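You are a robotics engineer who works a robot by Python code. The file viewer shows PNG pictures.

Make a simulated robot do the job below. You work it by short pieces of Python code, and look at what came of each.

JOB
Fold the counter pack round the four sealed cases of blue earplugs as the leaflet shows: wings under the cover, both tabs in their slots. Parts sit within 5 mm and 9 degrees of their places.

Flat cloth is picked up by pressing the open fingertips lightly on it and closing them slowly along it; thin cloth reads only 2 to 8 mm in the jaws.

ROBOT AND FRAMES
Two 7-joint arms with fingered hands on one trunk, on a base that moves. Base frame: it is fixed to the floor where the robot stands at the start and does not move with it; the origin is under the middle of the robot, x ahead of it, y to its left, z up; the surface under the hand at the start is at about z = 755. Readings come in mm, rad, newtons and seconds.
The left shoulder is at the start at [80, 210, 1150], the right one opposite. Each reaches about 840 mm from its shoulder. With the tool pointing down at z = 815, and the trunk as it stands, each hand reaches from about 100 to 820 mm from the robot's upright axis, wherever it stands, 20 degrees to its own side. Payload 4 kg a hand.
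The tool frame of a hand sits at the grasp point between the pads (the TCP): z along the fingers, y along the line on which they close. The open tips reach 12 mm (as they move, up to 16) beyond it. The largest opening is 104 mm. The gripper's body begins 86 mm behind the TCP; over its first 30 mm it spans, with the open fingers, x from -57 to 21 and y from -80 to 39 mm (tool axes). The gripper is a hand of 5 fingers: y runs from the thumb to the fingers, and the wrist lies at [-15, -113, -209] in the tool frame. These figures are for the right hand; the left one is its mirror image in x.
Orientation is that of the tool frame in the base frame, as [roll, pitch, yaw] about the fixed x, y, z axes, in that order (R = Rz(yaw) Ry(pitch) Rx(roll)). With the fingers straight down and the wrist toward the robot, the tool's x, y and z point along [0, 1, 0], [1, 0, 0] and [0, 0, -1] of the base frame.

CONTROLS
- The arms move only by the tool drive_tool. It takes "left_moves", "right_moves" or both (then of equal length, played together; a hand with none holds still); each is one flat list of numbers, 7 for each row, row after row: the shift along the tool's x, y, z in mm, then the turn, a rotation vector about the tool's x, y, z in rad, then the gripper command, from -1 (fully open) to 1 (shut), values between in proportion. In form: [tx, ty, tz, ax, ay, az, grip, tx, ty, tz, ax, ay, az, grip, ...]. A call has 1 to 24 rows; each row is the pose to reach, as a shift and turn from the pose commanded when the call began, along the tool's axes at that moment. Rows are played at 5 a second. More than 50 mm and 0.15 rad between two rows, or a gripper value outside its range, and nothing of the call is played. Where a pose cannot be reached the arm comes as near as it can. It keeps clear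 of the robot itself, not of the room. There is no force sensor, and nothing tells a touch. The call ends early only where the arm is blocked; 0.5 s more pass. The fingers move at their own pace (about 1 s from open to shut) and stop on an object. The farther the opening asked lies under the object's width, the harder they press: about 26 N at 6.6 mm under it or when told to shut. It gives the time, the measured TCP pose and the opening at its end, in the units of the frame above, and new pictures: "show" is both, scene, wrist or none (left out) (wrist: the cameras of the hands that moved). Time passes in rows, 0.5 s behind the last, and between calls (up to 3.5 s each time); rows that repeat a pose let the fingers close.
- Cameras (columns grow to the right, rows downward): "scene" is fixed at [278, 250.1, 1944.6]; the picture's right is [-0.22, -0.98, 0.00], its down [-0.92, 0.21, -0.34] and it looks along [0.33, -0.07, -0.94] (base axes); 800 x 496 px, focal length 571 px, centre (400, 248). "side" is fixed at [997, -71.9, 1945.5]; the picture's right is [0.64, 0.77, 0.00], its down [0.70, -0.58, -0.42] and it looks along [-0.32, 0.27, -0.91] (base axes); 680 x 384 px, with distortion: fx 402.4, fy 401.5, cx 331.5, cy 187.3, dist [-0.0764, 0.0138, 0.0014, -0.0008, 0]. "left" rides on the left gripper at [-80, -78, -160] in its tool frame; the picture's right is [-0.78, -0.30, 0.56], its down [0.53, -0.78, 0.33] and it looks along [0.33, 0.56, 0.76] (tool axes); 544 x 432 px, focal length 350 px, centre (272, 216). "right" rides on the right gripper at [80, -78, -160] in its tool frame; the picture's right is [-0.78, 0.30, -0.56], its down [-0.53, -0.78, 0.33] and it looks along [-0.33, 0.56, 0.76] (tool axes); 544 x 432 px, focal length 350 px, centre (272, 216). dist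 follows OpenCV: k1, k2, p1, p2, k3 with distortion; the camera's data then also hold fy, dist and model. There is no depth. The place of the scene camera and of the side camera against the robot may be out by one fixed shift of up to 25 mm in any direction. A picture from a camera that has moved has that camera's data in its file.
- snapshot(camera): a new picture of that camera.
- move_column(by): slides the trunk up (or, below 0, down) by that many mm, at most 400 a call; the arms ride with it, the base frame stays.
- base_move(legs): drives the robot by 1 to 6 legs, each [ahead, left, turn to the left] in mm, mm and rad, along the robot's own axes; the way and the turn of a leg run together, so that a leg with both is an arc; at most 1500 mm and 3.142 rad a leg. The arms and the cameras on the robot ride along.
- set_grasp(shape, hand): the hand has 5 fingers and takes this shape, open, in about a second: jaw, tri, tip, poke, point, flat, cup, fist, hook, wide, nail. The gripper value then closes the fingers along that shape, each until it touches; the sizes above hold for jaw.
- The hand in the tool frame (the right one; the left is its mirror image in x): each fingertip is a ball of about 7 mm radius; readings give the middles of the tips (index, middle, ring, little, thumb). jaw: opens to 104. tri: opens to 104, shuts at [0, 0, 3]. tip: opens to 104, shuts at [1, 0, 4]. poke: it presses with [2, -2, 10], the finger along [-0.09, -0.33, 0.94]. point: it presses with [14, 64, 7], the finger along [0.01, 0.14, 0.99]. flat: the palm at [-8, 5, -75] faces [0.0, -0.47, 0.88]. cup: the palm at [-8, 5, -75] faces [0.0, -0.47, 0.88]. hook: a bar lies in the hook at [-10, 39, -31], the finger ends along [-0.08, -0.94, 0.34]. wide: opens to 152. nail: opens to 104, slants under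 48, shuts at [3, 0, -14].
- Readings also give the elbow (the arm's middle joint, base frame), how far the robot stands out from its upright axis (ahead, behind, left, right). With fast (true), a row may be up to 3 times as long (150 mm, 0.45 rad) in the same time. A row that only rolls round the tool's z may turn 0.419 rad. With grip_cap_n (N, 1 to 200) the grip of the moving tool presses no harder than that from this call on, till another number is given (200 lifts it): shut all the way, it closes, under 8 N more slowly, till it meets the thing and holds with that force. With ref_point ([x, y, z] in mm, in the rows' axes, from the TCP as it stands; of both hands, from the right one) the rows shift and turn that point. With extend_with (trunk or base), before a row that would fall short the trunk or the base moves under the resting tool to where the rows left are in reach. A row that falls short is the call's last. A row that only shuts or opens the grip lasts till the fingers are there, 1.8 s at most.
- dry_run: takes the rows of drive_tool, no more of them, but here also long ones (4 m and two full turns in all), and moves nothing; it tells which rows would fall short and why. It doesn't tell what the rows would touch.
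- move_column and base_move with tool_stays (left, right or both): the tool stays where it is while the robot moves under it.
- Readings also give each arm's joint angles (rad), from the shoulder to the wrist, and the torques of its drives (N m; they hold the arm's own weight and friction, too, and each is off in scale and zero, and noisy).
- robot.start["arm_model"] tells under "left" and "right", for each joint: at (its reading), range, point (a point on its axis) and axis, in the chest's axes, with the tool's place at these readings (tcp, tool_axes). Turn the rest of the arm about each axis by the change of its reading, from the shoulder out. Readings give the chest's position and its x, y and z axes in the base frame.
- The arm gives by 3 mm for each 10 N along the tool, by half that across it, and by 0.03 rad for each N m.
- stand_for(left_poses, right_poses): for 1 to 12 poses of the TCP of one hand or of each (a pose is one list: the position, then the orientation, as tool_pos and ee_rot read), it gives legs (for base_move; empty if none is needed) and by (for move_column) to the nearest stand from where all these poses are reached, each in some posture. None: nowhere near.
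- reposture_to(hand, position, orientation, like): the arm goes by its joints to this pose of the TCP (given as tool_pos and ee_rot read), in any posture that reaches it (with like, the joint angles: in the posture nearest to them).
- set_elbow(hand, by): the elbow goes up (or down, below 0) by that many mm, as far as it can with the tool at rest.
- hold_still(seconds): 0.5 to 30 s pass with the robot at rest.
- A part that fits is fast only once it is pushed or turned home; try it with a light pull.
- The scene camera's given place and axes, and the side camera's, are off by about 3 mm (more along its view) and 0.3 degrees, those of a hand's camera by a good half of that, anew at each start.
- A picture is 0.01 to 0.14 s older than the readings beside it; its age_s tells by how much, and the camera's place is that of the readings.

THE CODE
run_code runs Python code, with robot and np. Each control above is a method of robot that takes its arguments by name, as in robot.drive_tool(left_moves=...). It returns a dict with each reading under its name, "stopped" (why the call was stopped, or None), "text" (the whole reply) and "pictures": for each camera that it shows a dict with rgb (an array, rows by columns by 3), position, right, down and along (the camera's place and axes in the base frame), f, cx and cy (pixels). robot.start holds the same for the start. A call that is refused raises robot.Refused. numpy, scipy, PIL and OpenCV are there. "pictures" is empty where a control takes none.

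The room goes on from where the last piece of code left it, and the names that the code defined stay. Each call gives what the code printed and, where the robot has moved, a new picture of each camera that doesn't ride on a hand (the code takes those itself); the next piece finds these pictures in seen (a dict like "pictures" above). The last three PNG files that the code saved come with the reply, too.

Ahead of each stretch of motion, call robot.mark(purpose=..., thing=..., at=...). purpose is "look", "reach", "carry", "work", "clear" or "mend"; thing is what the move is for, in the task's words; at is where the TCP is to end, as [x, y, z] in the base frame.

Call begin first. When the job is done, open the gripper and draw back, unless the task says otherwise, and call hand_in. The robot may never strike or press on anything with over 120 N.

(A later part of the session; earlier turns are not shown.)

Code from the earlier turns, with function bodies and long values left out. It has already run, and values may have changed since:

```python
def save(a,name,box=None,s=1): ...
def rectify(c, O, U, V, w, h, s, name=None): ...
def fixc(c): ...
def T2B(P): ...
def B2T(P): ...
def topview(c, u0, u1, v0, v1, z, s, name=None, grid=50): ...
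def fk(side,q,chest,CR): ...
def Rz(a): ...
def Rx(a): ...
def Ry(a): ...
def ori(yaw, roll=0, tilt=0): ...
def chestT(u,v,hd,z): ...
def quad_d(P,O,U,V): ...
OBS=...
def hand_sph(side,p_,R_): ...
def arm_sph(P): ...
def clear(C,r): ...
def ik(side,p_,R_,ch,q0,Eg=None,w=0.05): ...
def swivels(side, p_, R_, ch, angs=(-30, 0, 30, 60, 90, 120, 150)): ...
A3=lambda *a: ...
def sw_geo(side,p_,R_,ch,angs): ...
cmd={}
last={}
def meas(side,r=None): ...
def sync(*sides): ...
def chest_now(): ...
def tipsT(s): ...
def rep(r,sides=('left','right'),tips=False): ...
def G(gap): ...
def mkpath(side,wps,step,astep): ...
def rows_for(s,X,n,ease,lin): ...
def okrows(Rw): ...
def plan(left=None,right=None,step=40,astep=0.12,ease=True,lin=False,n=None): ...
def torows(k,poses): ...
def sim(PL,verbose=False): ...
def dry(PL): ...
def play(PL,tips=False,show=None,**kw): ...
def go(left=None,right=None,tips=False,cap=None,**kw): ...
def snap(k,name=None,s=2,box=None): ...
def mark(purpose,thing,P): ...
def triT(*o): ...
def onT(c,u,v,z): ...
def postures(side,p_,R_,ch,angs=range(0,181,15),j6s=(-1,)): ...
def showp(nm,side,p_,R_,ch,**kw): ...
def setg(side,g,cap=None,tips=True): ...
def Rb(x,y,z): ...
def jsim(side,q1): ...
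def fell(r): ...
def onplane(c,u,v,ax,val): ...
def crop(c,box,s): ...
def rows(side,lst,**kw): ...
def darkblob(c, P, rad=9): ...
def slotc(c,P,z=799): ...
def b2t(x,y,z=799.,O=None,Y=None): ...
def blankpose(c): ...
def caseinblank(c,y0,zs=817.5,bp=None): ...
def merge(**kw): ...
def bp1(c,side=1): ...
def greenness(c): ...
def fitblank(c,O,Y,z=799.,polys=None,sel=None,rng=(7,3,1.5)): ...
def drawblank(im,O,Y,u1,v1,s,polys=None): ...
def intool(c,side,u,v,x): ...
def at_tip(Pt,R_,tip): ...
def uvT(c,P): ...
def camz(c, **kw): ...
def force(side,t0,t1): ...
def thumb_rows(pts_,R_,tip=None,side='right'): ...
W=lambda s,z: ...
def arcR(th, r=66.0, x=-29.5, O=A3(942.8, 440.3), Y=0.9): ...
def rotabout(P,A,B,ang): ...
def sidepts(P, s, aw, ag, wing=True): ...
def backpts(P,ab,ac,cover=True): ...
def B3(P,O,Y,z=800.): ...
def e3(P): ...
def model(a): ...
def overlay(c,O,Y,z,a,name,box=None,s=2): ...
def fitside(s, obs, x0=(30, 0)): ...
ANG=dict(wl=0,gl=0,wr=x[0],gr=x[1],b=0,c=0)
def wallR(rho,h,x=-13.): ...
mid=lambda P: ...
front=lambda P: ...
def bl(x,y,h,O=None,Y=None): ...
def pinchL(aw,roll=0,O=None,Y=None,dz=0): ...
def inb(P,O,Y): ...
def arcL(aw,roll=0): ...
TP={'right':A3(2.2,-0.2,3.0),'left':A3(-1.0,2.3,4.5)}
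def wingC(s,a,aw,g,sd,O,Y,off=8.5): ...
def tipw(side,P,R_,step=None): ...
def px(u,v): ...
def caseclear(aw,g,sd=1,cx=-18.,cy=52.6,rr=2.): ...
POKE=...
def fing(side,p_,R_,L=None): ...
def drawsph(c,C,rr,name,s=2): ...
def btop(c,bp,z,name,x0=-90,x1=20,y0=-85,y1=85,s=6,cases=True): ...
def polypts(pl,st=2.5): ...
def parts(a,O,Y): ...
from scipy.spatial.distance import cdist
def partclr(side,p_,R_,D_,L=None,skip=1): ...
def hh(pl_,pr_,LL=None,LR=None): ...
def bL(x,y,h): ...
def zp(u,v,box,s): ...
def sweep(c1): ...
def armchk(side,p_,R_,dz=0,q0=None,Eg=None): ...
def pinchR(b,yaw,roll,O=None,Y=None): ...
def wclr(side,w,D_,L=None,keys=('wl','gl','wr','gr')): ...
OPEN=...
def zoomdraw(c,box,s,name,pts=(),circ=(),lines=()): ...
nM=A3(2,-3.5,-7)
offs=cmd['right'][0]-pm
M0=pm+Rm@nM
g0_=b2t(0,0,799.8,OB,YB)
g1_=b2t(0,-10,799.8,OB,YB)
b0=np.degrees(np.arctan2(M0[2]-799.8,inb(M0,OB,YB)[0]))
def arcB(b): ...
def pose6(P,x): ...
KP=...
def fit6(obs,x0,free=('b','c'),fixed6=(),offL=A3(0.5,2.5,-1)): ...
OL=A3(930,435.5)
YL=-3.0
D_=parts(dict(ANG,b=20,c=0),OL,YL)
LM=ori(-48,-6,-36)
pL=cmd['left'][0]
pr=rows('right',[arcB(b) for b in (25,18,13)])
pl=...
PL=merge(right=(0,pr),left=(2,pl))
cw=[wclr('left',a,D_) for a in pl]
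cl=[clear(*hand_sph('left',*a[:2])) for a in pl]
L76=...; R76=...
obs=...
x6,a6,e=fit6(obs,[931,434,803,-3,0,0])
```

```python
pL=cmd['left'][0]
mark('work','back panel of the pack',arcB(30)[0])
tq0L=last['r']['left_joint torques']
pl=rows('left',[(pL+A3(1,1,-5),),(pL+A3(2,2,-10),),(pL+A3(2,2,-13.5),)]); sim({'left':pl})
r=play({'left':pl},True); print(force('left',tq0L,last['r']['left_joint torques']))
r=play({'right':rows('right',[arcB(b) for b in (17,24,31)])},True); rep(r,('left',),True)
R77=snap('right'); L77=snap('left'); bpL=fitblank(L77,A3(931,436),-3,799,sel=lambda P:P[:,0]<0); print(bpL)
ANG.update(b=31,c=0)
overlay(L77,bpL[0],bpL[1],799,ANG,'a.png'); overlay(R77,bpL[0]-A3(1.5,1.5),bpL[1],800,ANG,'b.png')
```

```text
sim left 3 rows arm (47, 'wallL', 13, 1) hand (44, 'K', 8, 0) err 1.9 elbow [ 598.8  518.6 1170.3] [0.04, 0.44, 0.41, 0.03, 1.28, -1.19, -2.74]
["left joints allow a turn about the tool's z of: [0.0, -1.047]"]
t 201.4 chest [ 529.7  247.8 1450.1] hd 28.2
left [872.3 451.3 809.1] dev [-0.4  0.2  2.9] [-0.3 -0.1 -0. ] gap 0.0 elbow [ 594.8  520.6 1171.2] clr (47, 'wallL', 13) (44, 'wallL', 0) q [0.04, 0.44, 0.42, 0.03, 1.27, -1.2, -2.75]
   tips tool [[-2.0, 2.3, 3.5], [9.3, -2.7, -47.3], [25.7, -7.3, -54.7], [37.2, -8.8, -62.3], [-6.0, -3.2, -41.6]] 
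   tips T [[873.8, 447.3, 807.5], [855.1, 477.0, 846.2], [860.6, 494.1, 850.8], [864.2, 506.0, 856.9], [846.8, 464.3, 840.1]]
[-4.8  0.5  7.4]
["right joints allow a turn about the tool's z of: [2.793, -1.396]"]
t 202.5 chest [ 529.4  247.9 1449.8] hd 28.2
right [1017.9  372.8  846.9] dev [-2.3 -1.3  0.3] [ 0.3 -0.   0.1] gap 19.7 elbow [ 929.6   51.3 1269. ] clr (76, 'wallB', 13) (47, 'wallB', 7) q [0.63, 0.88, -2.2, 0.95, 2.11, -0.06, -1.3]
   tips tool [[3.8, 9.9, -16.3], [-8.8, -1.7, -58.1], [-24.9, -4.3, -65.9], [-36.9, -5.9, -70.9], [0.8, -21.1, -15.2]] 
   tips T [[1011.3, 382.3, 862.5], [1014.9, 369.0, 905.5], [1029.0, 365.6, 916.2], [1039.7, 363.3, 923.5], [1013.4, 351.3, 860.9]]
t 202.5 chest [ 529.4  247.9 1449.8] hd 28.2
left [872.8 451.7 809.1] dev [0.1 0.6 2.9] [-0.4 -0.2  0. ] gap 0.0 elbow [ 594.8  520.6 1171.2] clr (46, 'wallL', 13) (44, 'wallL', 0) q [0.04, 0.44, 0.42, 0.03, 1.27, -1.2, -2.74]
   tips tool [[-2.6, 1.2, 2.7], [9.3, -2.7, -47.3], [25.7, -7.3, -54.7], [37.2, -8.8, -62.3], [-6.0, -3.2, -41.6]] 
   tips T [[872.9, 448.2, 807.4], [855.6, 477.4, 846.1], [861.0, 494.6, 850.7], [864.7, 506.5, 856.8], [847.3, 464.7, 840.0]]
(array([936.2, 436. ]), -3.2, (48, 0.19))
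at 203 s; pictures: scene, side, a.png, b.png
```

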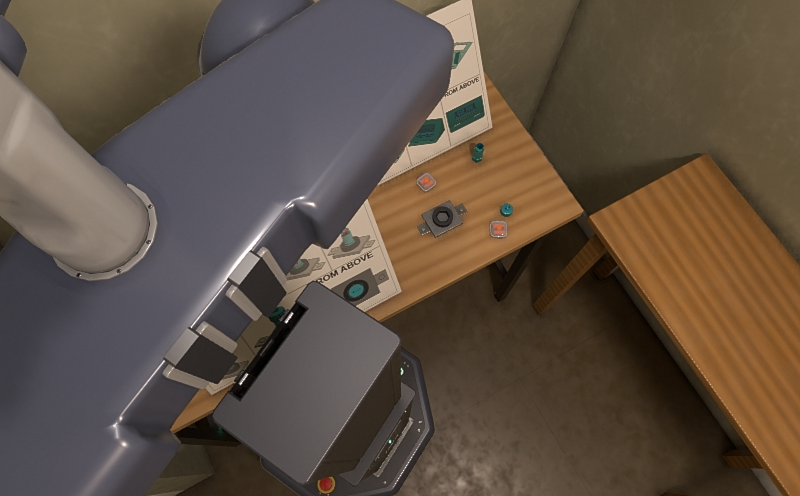

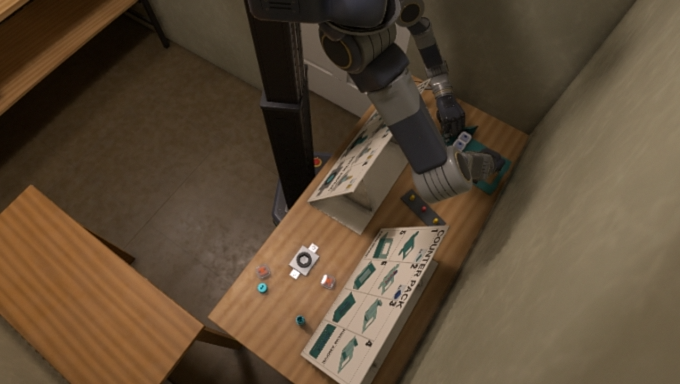

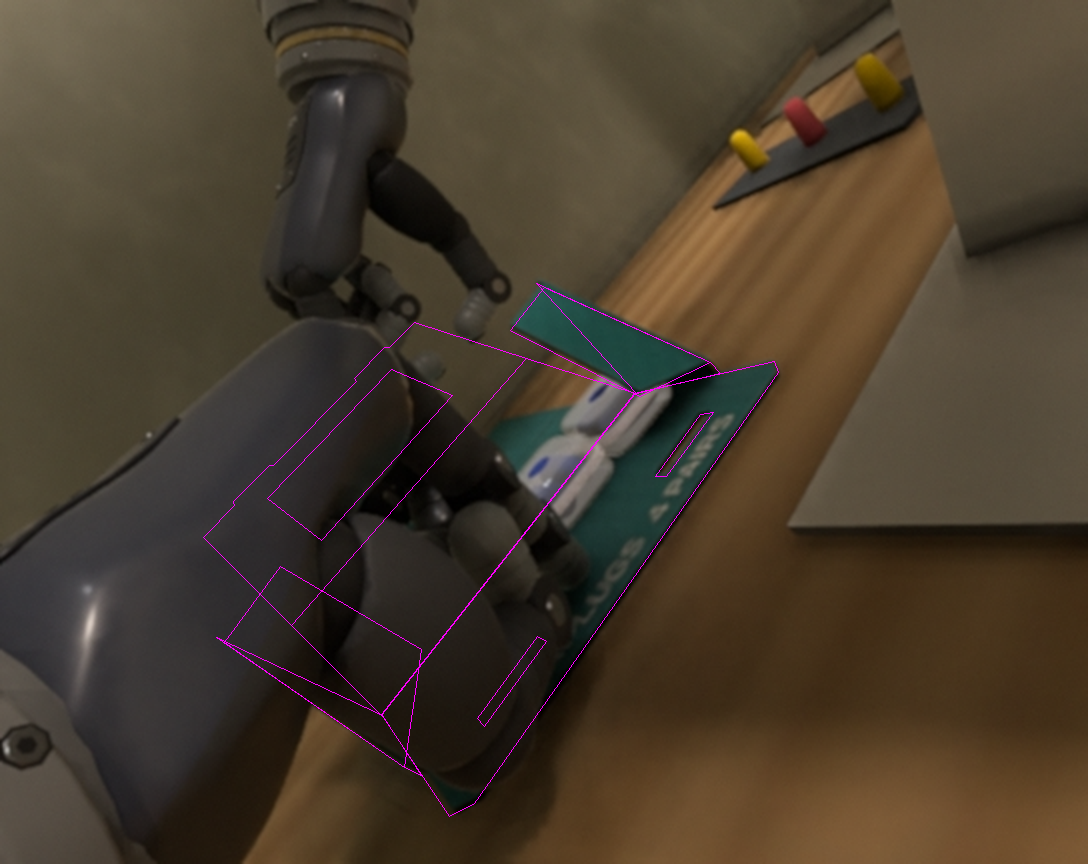

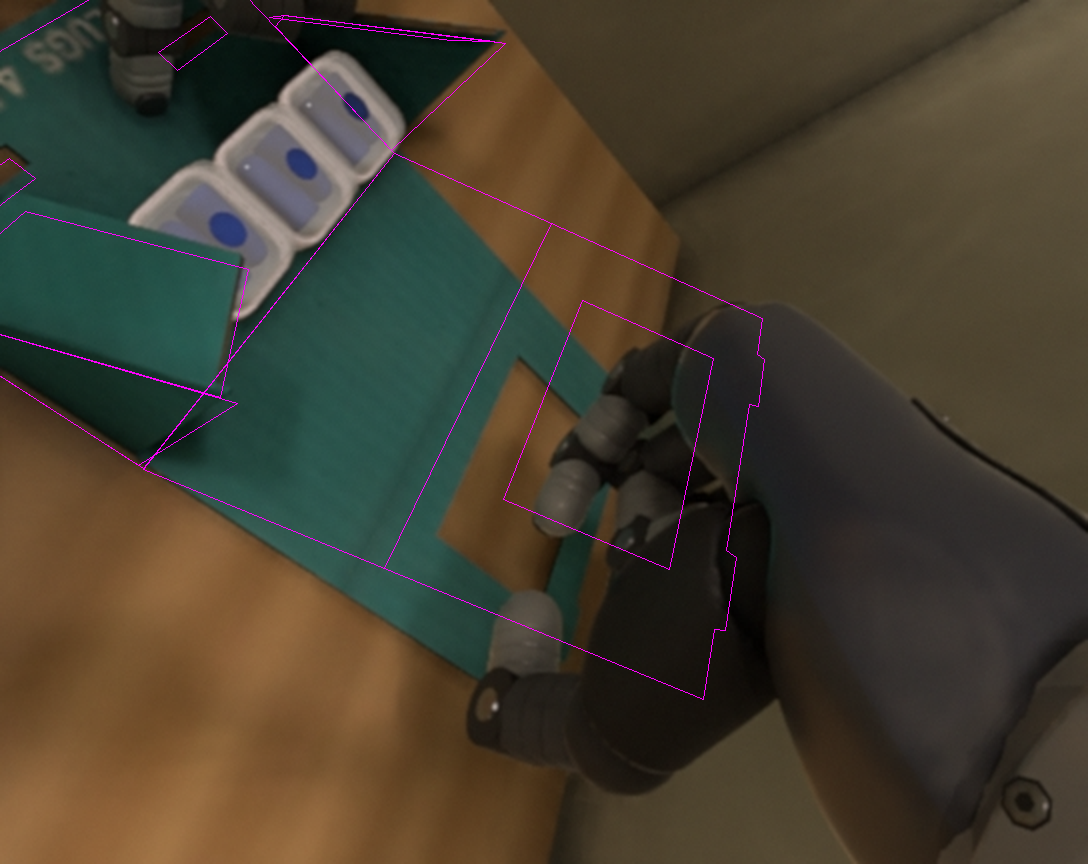

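```python
cR=snap('right','R78.png'); cL=snap('left','L78.png')
cS=robot.snapshot(camera='scene')
print(type(cR), cS.keys())
```

```text
<class 'dict'> dict_keys(['stopped', 'text', 'taken', 'pictures'])
at 203 s; pictures: R78.png, L78.png
```

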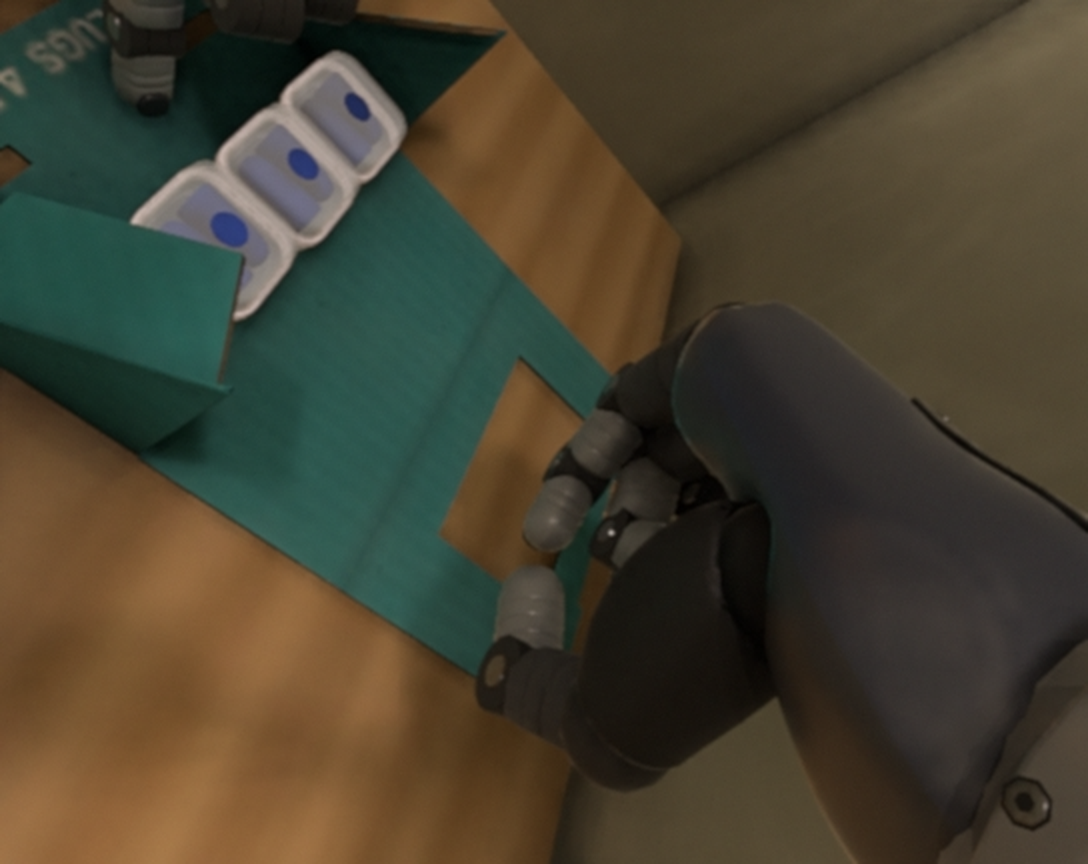

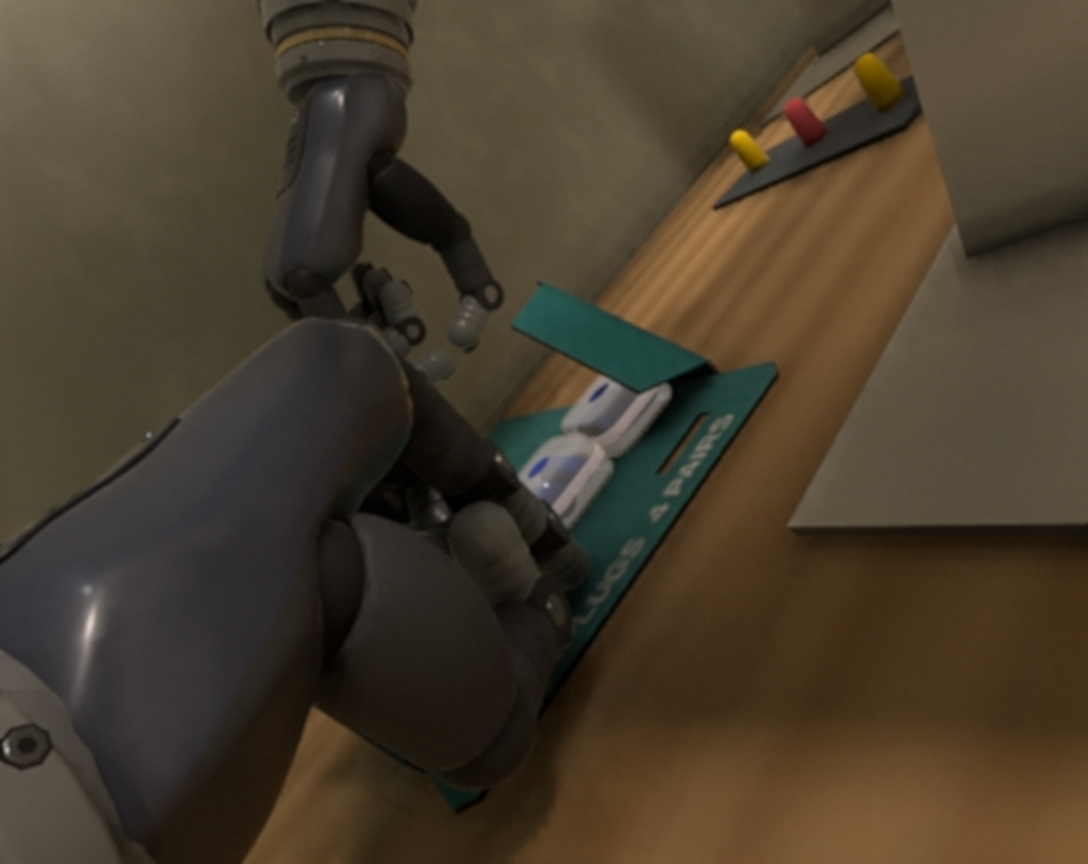

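```python
ANG.update(b=0,c=0)
sel=lambda P:(P[:,0]>5)&(np.abs(P[:,1])<76)
for z in (799,800,801.5):
    print(z,fitblank(cR,(933.5,434.5),-3.2,z,sel=sel))
O1,Y1,_=fitblank(cR,(933.5,434.5),-3.2,799,sel=sel)
overlay(cR,O1,Y1,799,ANG,'ovR.png')
overlay(cL,(936.2,436.0),-3.2,799,ANG,'ovL.png',box=(180,100,440,420),s=3)
for k in ['hR','hL','cL','cR','wnL','wnR','wfL','wfR','tL','tR']: print(k,KP[k](ANG))
```

```text
799 (array([932.9, 435.2]), -2.11, (122, 0.52))
800 (array([932.4, 435.5]), -2.71, (143, 0.47))
801.5 (array([931.5, 434.8]), -3.03, (143, 0.19))
hR [  0.  -74.6   0. ]
hL [ 0.  74.6  0. ]
cL [152.   74.6   0. ]
cR [152.  -74.6   0. ]
wnL [85.  43.2  0. ]
wnR [ 85.  -43.2   0. ]
wfL [136.   43.2   0. ]
wfR [136.  -43.2   0. ]
tL [63.5 74.6  0. ]
tR [ 63.5 -74.6   0. ]
at 203 s; pictures: ovR.png, ovL.png
```

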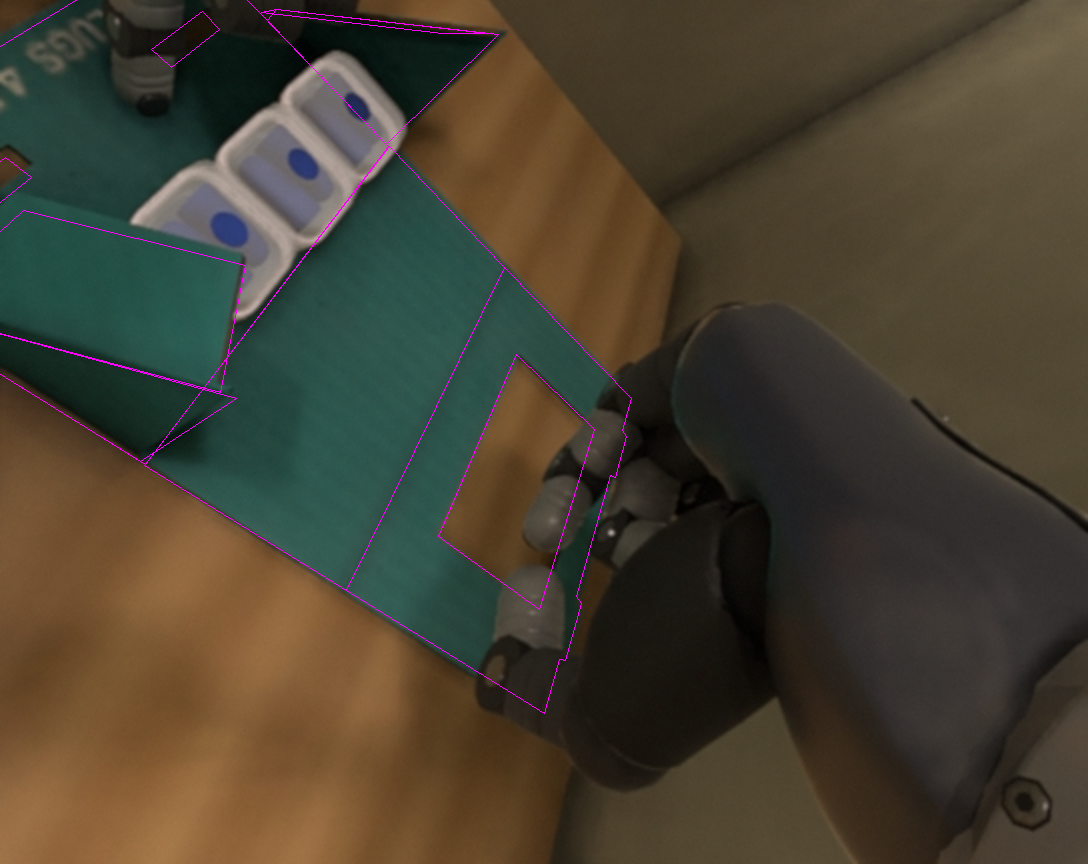

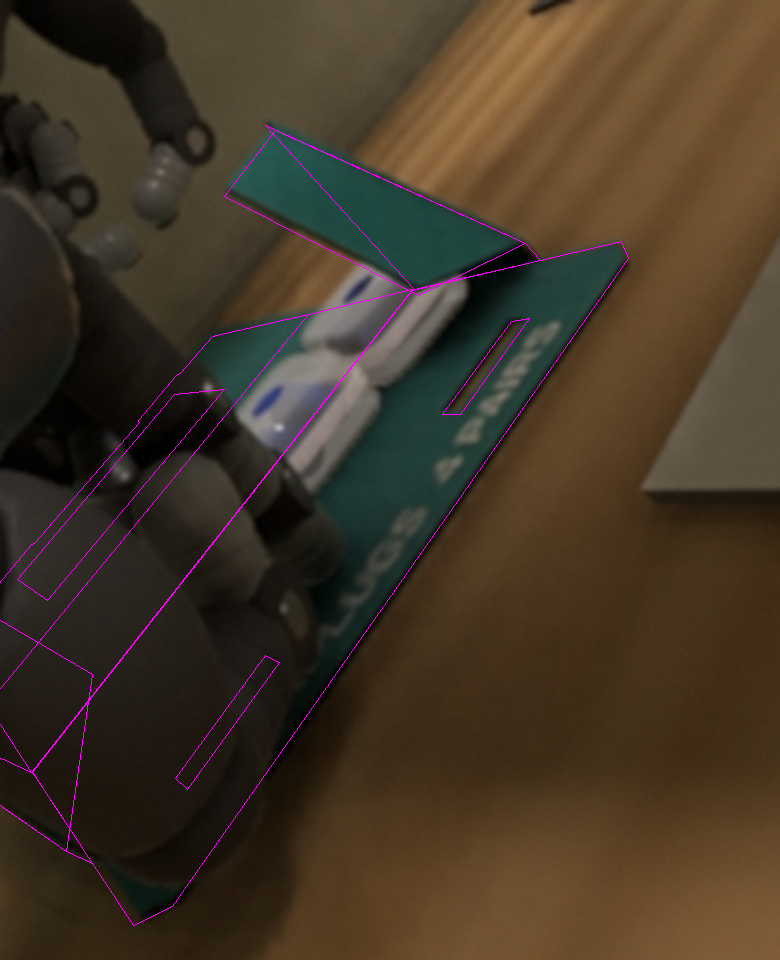

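```python
for z in (801,801.5,802,802.5,803,804):
    print(z,fitblank(cR,(931.5,434.8),-3.0,z,sel=sel,rng=(3,1.5)))
print(M0,nM,g0_,g1_,offs,b0)
print(pinchR(0,88,1))
import __main__
h=[k for k in globals() if k.startswith('_i') or k in ('In','history')]
print(h)
print(OBS.keys()); 
for k,o in OBS.items(): print(k,o)
```

```text
801 (array([931.8, 435.1]), -2.96, (143, 0.24))
801.5 (array([931.5, 434.8]), -3.03, (143, 0.19))
802 (array([931.2, 434.5]), -3.08, (142, 0.2))
802.5 (array([930.9, 434.1]), -3.11, (142, 0.31))
803 (array([930.5, 433.7]), -3.14, (142, 0.45))
804 (array([929.8, 432.4]), -3.08, (142, 0.33))
[1028.8  370.7  812. ] [ 2.  -3.5 -7. ] [931.  433.9 799.8] [930.6 423.9 799.8] [ 1.6 -0.7  1.2] 6.922050482773211
(array([1025.4,  369. ,  792.5]), array([[-1.,  0.,  0.],
       [ 0.,  1., -0.],
       [-0.,  0., -1.]]))
[]
dict_keys(['K', 'C', 'Ks1', 'Ks2', 'wallB', 'wallL', 'door', 'wallR'])
K (array([612., 435., 798.]), array([   8., -426.,    0.]), array([155.,   2., 266.]))
C (array([853.,  69., 798.]), array([   8., -426.,    0.]), array([155.,   2., 266.]))
Ks1 (array([700., 348., 798.]), array([95.,  0.,  0.]), array([  0.,   0., 110.]))
Ks2 (array([700.,  98., 798.]), array([95.,  0.,  0.]), array([  0.,   0., 110.]))
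wallB (array([1112., -800.,    0.]), array([   0., 1600.,    0.]), array([   0.,    0., 2500.]))
wallL (array([570., 703.,   0.]), array([600.,   0.,   0.]), array([   0.,    0., 2500.]))
door (array([-300.,  850.,    0.]), array([900.,   0.,   0.]), array([   0.,    0., 2500.]))
wallR (array([-600., -785.,    0.]), array([1800.,    0.,    0.]), array([   0.,    0., 2500.]))
at 203 s; pictures: none, as the robot has not moved
```

```python
OB=A3(931.6,434.8); YB=-3.0; OL=A3(936.2,436.0); YL=-3.2
nM=A3(2,-2.5,-7)
def pinch2(psi,roll,x=100,y=-58.9,tilt=0):
    P=B3(backpts(A3(x,y,0),psi,0),OB,YB,799.8)[0]; R_=ori(87,roll,tilt); return (P-R_@nM,R_)
q=np.array(last['r']['right_joint angles']); ch=chest_now()
for psi,roll in ((0,1),(10,13),(20,24),(30,34),(40,42),(45,45),(50,47),(55,50),(60,52)):
    p_,R_=pinch2(psi,roll)
    q,e,P=ik('right',p_,R_,ch,q)
    D_=parts(dict(ANG,b=psi,c=0),OB,YB)
    print(psi,roll,p_,round(e,1),'arm',clear(*arm_sph(P)),'hand',clear(*hand_sph('right',p_,R_)),'hh',hh(cmd['left'],(p_,R_),POKE,OPEN),'parts',{k:round((cdist(hand_sph('right',p_,R_)[0],D_[k]).min(1)-hand_sph('right',p_,R_)[1]).min()) for k in ('wr','gr','b')},np.round(q,2).tolist())
print(robot.start['arm_model']['right'])
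```

```text
0 1 [1030.6  373.1  792.8] 0.2 arm (26, 'wallB', 13) hand (22, 'wallB', 7) hh (123, 9, 4) parts {'wr': 80, 'gr': 83, 'b': 45} [0.33, 0.71, -1.73, 0.36, 2.42, -0.49, -1.76]
10 13 [1030.5  373.1  810.8] 0.1 arm (70, 'wallB', 13) hand (36, 'wallB', 7) hh (113, 9, 4) parts {'wr': 67, 'gr': 71, 'b': 44} [0.52, 0.77, -2.06, 0.72, 2.39, -0.11, -1.67]
20 24 [1027.2  373.3  828.4] 0.0 arm (97, 'C', 10) hand (54, 'wallB', 7) hh (103, 9, 4) parts {'wr': 57, 'gr': 61, 'b': 43} [0.56, 0.82, -2.24, 0.92, 2.49, 0.22, -1.76]
30 34 [1020.7  373.7  845.1] 0.0 arm (95, 'K', 13) hand (57, 'Ks1', 8) hh (93, 9, 4) parts {'wr': 50, 'gr': 53, 'b': 43} [0.58, 0.8, -2.3, 1.03, 2.48, 0.47, -1.86]
40 42 [1011.3  374.1  860.2] 0.0 arm (63, 'K', 13) hand (40, 'Ks1', 8) hh (86, 9, 4) parts {'wr': 47, 'gr': 51, 'b': 44} [0.6, 0.77, -2.34, 1.1, 2.44, 0.67, -1.94]
45 45 [1005.6  374.4  867. ] 0.0 arm (50, 'K', 13) hand (34, 'Ks1', 8) hh (83, 9, 4) parts {'wr': 48, 'gr': 50, 'b': 46} [0.6, 0.75, -2.35, 1.13, 2.42, 0.74, -1.97]
50 47 [999.3 374.8 873.1] 0.0 arm (39, 'K', 13) hand (30, 'Ks1', 8) hh (80, 7, 4) parts {'wr': 47, 'gr': 49, 'b': 47} [0.6, 0.74, -2.36, 1.16, 2.42, 0.8, -2.0]
55 50 [992.6 375.1 878.7] 0.0 arm (27, 'K', 13) hand (25, 'K', 0) hh (75, 7, 4) parts {'wr': 47, 'gr': 48, 'b': 48} [0.6, 0.72, -2.37, 1.17, 2.39, 0.87, -2.02]
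60 52 [985.3 375.5 883.7] 0.0 arm (16, 'K', 13) hand (15, 'K', 0) hh (71, 8, 4) parts {'wr': 48, 'gr': 48, 'b': 50} [0.6, 0.7, -2.38, 1.18, 2.38, 0.93, -2.04]
{'at': [1.10514, 1.25315, -0.92328, 1.61984, 1.03934, -1.57341, 0.23387], 'range': [[-1.8675, 1.8675], [-1.15192, 2.16421], [-2.56563, 2.56563], [0.03491, 2.56563], [-2.86234, 2.86234], [-2.00713, 2.00713], [-3.00197, 3.00197]], 'point': [[78.1, -210.0, 70.2], [78.2, -210.0, 0.2], [116.6, -286.4, -27.8], [190.4, -468.4, -104.8], [255.4, -429.5, -42.6], [413.4, -382.3, 77.5], [455.7, -382.3, 21.7]], 'axis': [[0.0016, 0.0, -1.0], [-0.8935, -0.449, -0.0014], [0.4271, -0.8488, -0.3117], [-0.4282, -0.4934, 0.7571], [0.7745, 0.2312, 0.5888], [0.1844, -0.9729, 0.1395], [0.6031, -0.0001, -0.7977]], 'slides': [False, False, False, False, False, False, False], 'tcp': [527.2, -367.3, -131.5], 'tool_axes': [[0.0005, 1.0, 0.0003], [1.0, -0.0005, 0.0016], [0.0016, 0.0003, -1.0]]}
at 203 s; pictures: none, as the robot has not moved
```

```python
p0,R0p=pinch2(0,1)
mark('mend','cover of the counter pack',p0)
PL=plan(right=[(p0+A3(-3,0,25),ori(87,5,0),G(43)),(p0+A3(0,0,8),R0p,G(43),10)],step=14)
sim(PL); r=play(PL,tips=True)
c=snap('right','R79.png')
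print(fitblank(c,OB,YB,801.5,sel=sel,rng=(4,2,1.5)),fitblank(c,OB,YB,800,sel=sel,rng=(4,2,1.5)))
T_=tipsT('right')
zoomdraw(c,(180,220,360,400),5,'z79.png',circ=[(T_[0],7),(T_[4],7)],lines=[[bl(x,y,1.5) for x,y in ((85,-43.2),(136,-43.2))],[bl(x,y,1.5) for x,y in ((63.5,-74.6),(152,-74.6))],[bl(x,y,1.5) for x,y in ((85,-43.2),(85,43))]])
print([inb(t,OB,YB) for t in T_[[0,4]]])
```

```text
sim right 4 rows arm (26, 'wallB', 13, 3) hand (22, 'wallB', 7, 3) err 0.0 elbow [ 896.9  100.9 1224.7] [0.39, 0.71, -1.73, 0.44, 2.31, -0.48, -1.67]
["right joints allow a turn about the tool's z of: [0.349, -0.175]"]
t 205.0 chest [ 529.5  247.6 1449.8] hd 28.2
right [1029.9  372.9  801. ] dev [-0.7 -0.3  0.2] [0.1 0.  0.1] gap 42.7 elbow [ 890.7   94.7 1220.3] clr (27, 'wallB', 13) (22, 'wallB', 7) q [0.41, 0.7, -1.69, 0.45, 2.23, -0.48, -1.66]
   tips tool [[1.0, 29.0, -13.5], [-8.8, -3.5, -47.6], [-25.6, -6.8, -56.4], [-36.3, -9.4, -61.9], [1.5, -28.4, -15.2]] 
   tips T [[1030.2, 401.9, 814.6], [1037.7, 368.8, 848.7], [1054.2, 364.7, 857.8], [1064.6, 361.5, 863.5], [1026.7, 344.6, 816.1]]
(array([931.9, 436. ]), -3.02, (125, 0.35)) (array([932.6, 436.2]), -2.83, (85, 0.29))
[array([100.1, -27.7]), array([ 99.7, -85.1])]
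at 205 s; pictures: scene, side, R79.png, z79.png
```

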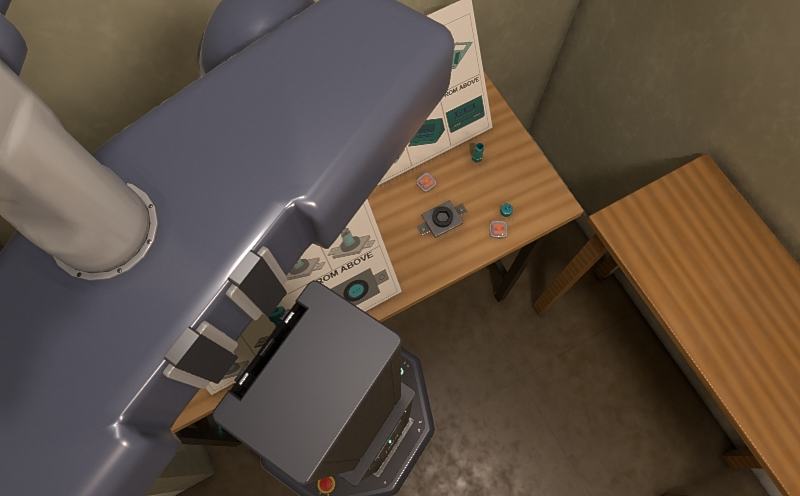

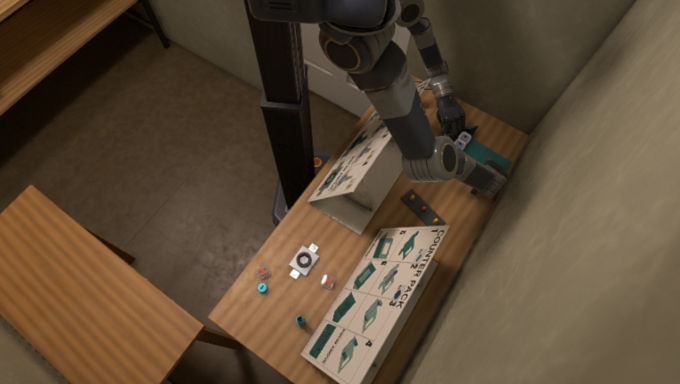

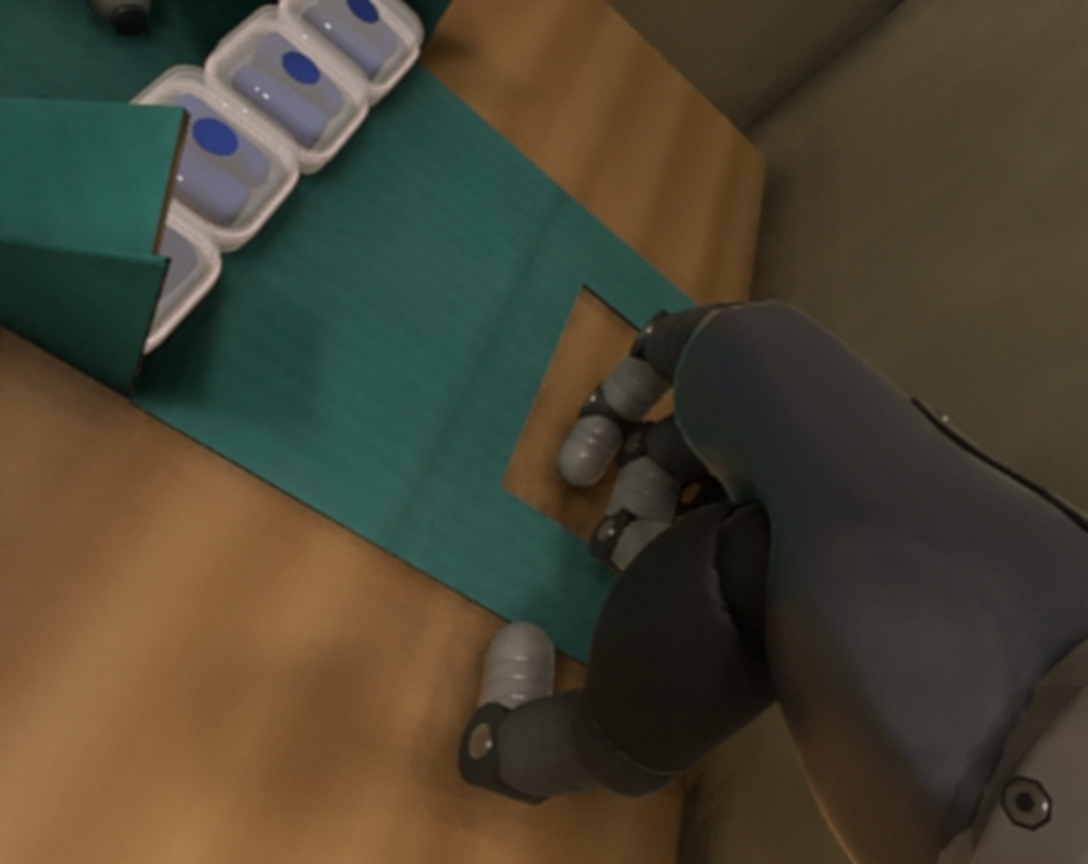

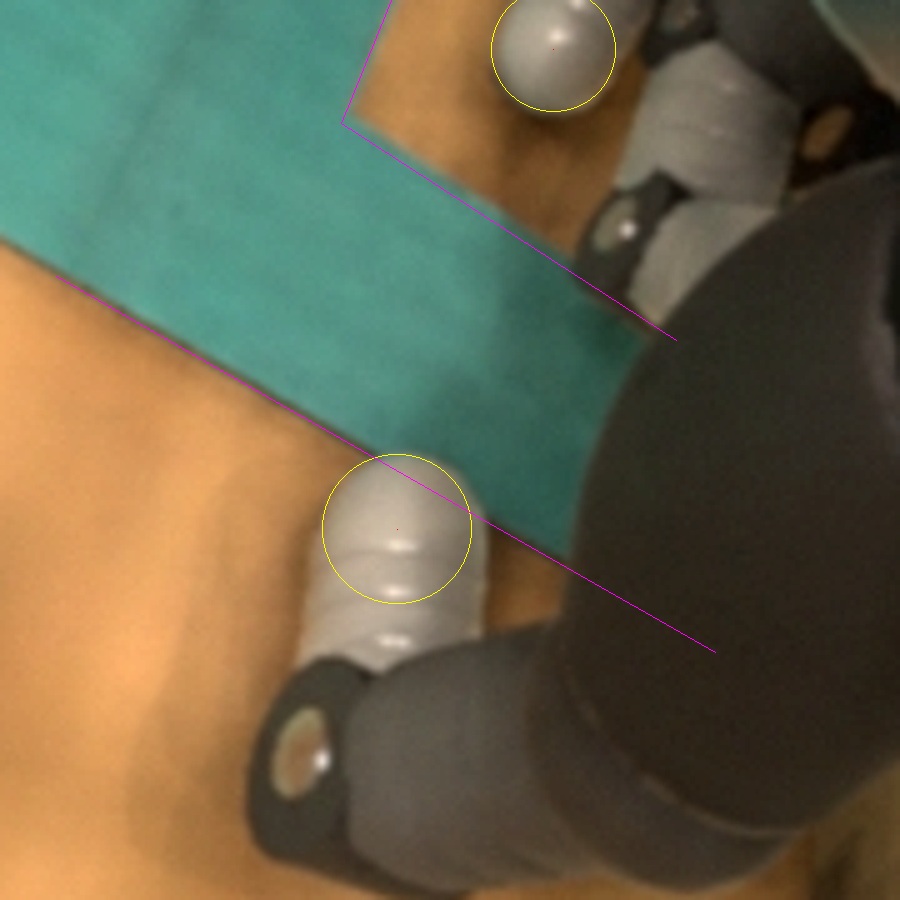

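```python
pd=p0+A3(0.3,0,0)
mark('reach','cover of the counter pack',pd)
PL={'right':rows('right',[(pd+A3(0,0,3),R0p,G(43)),(pd,R0p,G(43)),(pd,R0p,G(43)),(pd,R0p,1.0)])}
r=play(PL,tips=True,grip_cap_n=7)
c=snap('right','R80.png')
T_=tipsT('right')
O2=fitblank(c,OB,YB,801,sel=sel,rng=(4,2,1.5)); print(O2)
zoomdraw(c,(180,220,360,400),5,'z80.png',circ=[(T_[0],7),(T_[4],7)])
print([inb(t,O2[0],O2[1]) for t in T_[[0,4]]])
```

```text
["right joints allow a turn about the tool's z of: [0.524, -0.175]"]
t 206.5 chest [ 529.2  247.6 1449.8] hd 28.2
right [1030.3  372.9  793.2] dev [-0.6 -0.3  0.4] [0.3 0.  0.1] gap 33.3 elbow [ 886.6  107.4 1217.4] clr (27, 'wallB', 13) (22, 'wallB', 7) q [0.35, 0.68, -1.61, 0.37, 2.27, -0.51, -1.73]
   tips tool [[2.6, 20.5, -14.0], [-8.8, -3.5, -47.6], [-25.6, -6.8, -56.4], [-36.3, -9.4, -61.9], [1.3, -24.3, -15.0]] 
   tips T [[1028.5, 393.4, 807.2], [1038.1, 368.7, 840.9], [1054.6, 364.6, 850.0], [1065.0, 361.4, 855.7], [1027.5, 348.6, 808.1]]
(array([931.1, 433.8]), -2.97, (121, 0.31))
[array([ 99.4, -35.3]), array([100.7, -80.1])]
at 206 s; pictures: scene, side, R80.png, z80.png
```

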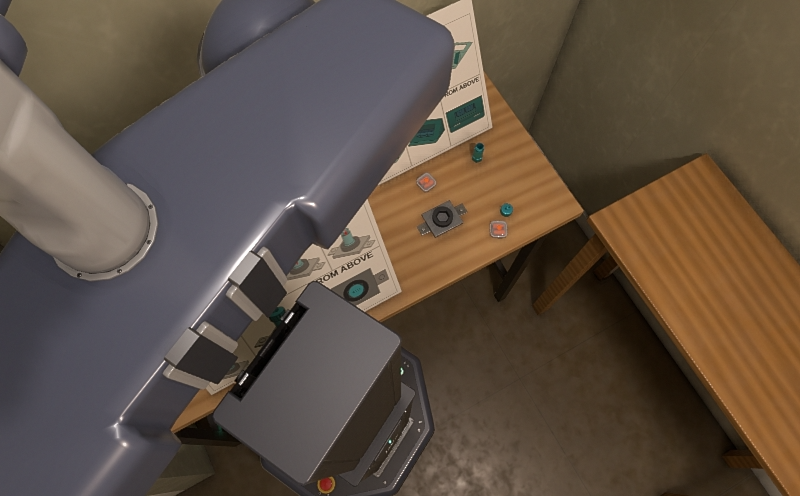

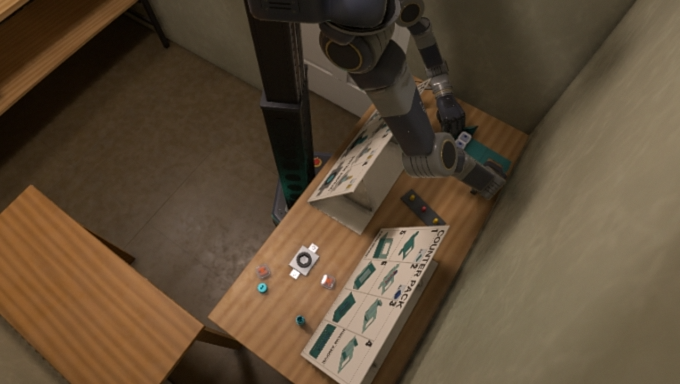

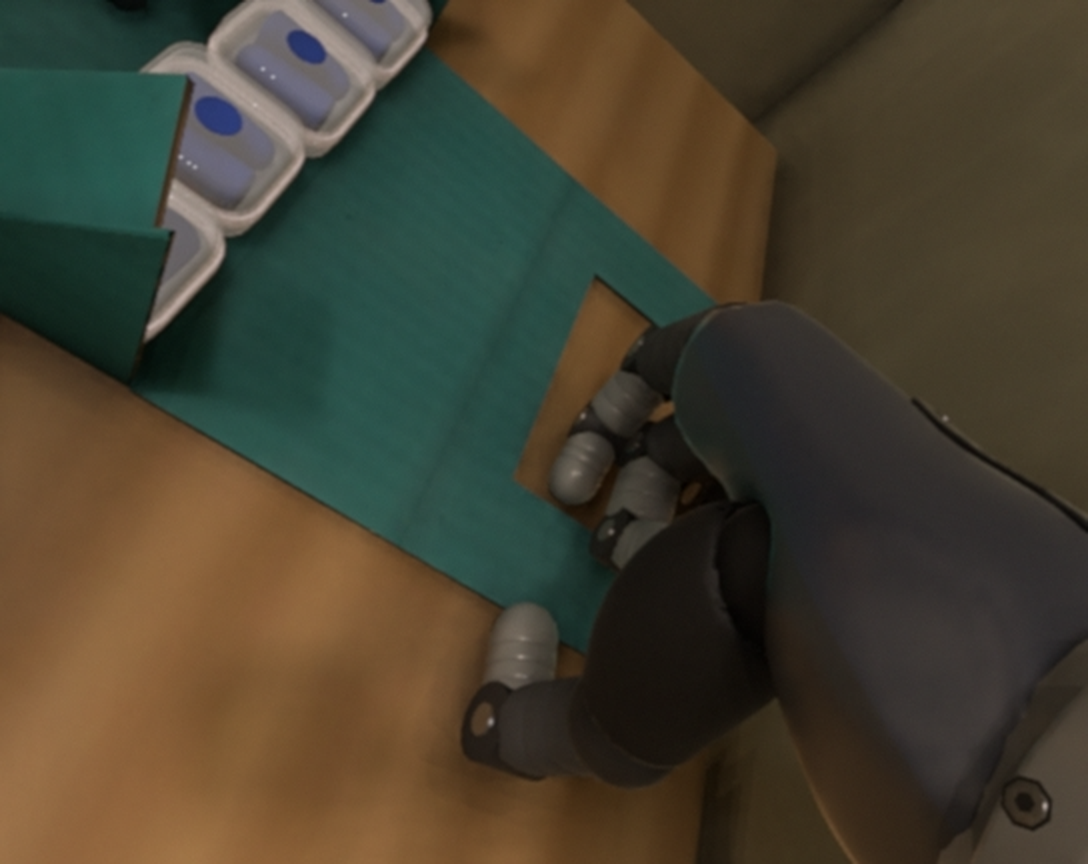

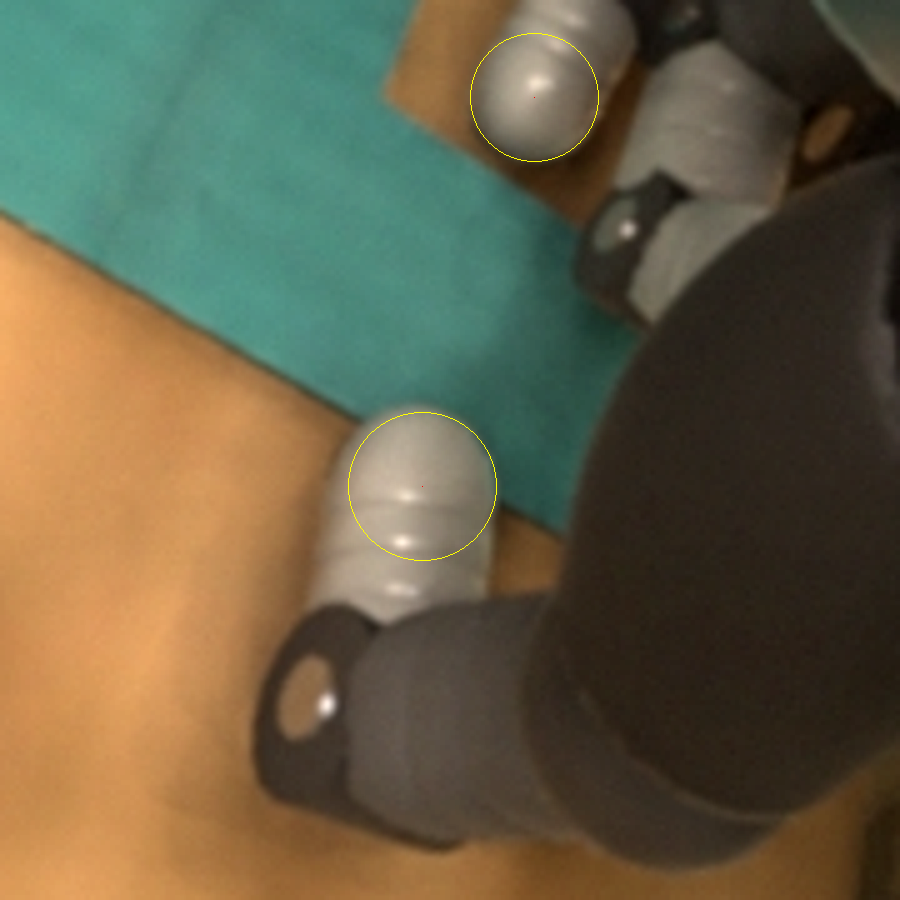

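```python
c2=snap('right')
zoomdraw(c2,(220,210,320,340),7,'z81.png',circ=[(T_[0],7),(T_[4],7)],lines=[[bl(x,y,1.0,O2[0],O2[1]) for x,y in ((85,-43.2),(136,-43.2))],[bl(x,y,1.0,O2[0],O2[1]) for x,y in ((63.5,-74.6),(152,-74.6))]])
print(np.abs(c2['rgb'].astype(float)-c['rgb']).mean())
```

```text
2.471640681735657
at 206 s; pictures: z81.png
```

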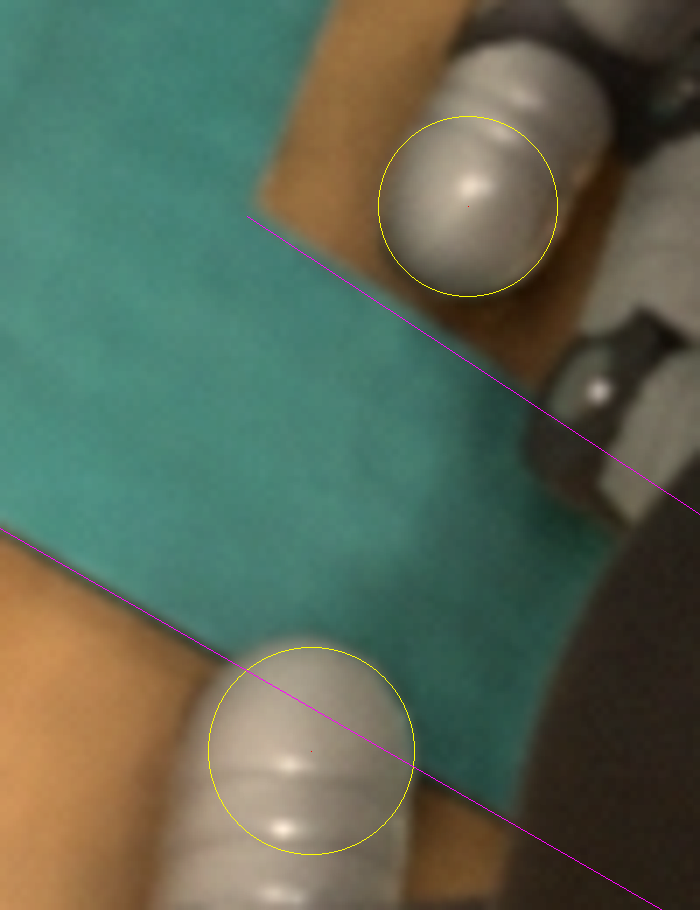

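```python
p1=pd+A3(-0.2,-3.2,0.3)
PL={'right':rows('right',[(pd+A3(-0.1,-1.6,0.1),R0p,1.0),(p1,R0p,1.0),(p1,R0p,1.0)])}
r=play(PL,tips=True)
c=snap('right')
T_=tipsT('right')
O2=fitblank(c,OB,YB,801,sel=sel,rng=(4,2,1.5)); print(O2)
zoomdraw(c,(220,210,320,340),7,'z82.png',circ=[(T_[0],7),(T_[4],7)],lines=[[bl(x,y,1.0,O2[0],O2[1]) for x,y in ((85,-43.2),(136,-43.2))],[bl(x,y,1.0,O2[0],O2[1]) for x,y in ((63.5,-74.6),(152,-74.6))]])
print([inb(t,O2[0],O2[1]) for t in T_[[0,4]]])
```

```text
["right joints allow a turn about the tool's z of: [0.524, -0.175]"]
t 207.6 chest [ 528.8  247.5 1449.8] hd 28.2
right [1029.2  368.6  793.2] dev [-1.5 -1.3  0.1] [0.3 0.  0.1] gap 25.7 elbow [ 886.1  101.  1214.6] clr (27, 'wallB', 13) (23, 'wallB', 7) q [0.37, 0.68, -1.63, 0.39, 2.25, -0.5, -1.72]
   tips tool [[2.8, 18.0, -12.8], [-8.6, -4.1, -52.2], [-24.7, -7.3, -60.7], [-35.6, -7.5, -65.2], [1.8, -24.9, -14.2]] 
   tips T [[1027.1, 386.7, 806.0], [1036.7, 363.9, 845.5], [1052.5, 359.8, 854.3], [1063.3, 359.1, 859.0], [1025.9, 343.8, 807.3]]
(array([930.8, 433.8]), -4.46, (117, 0.12))
[array([ 99.8, -39.5]), array([101.9, -82.4])]
at 208 s; pictures: scene, side, z82.png
```

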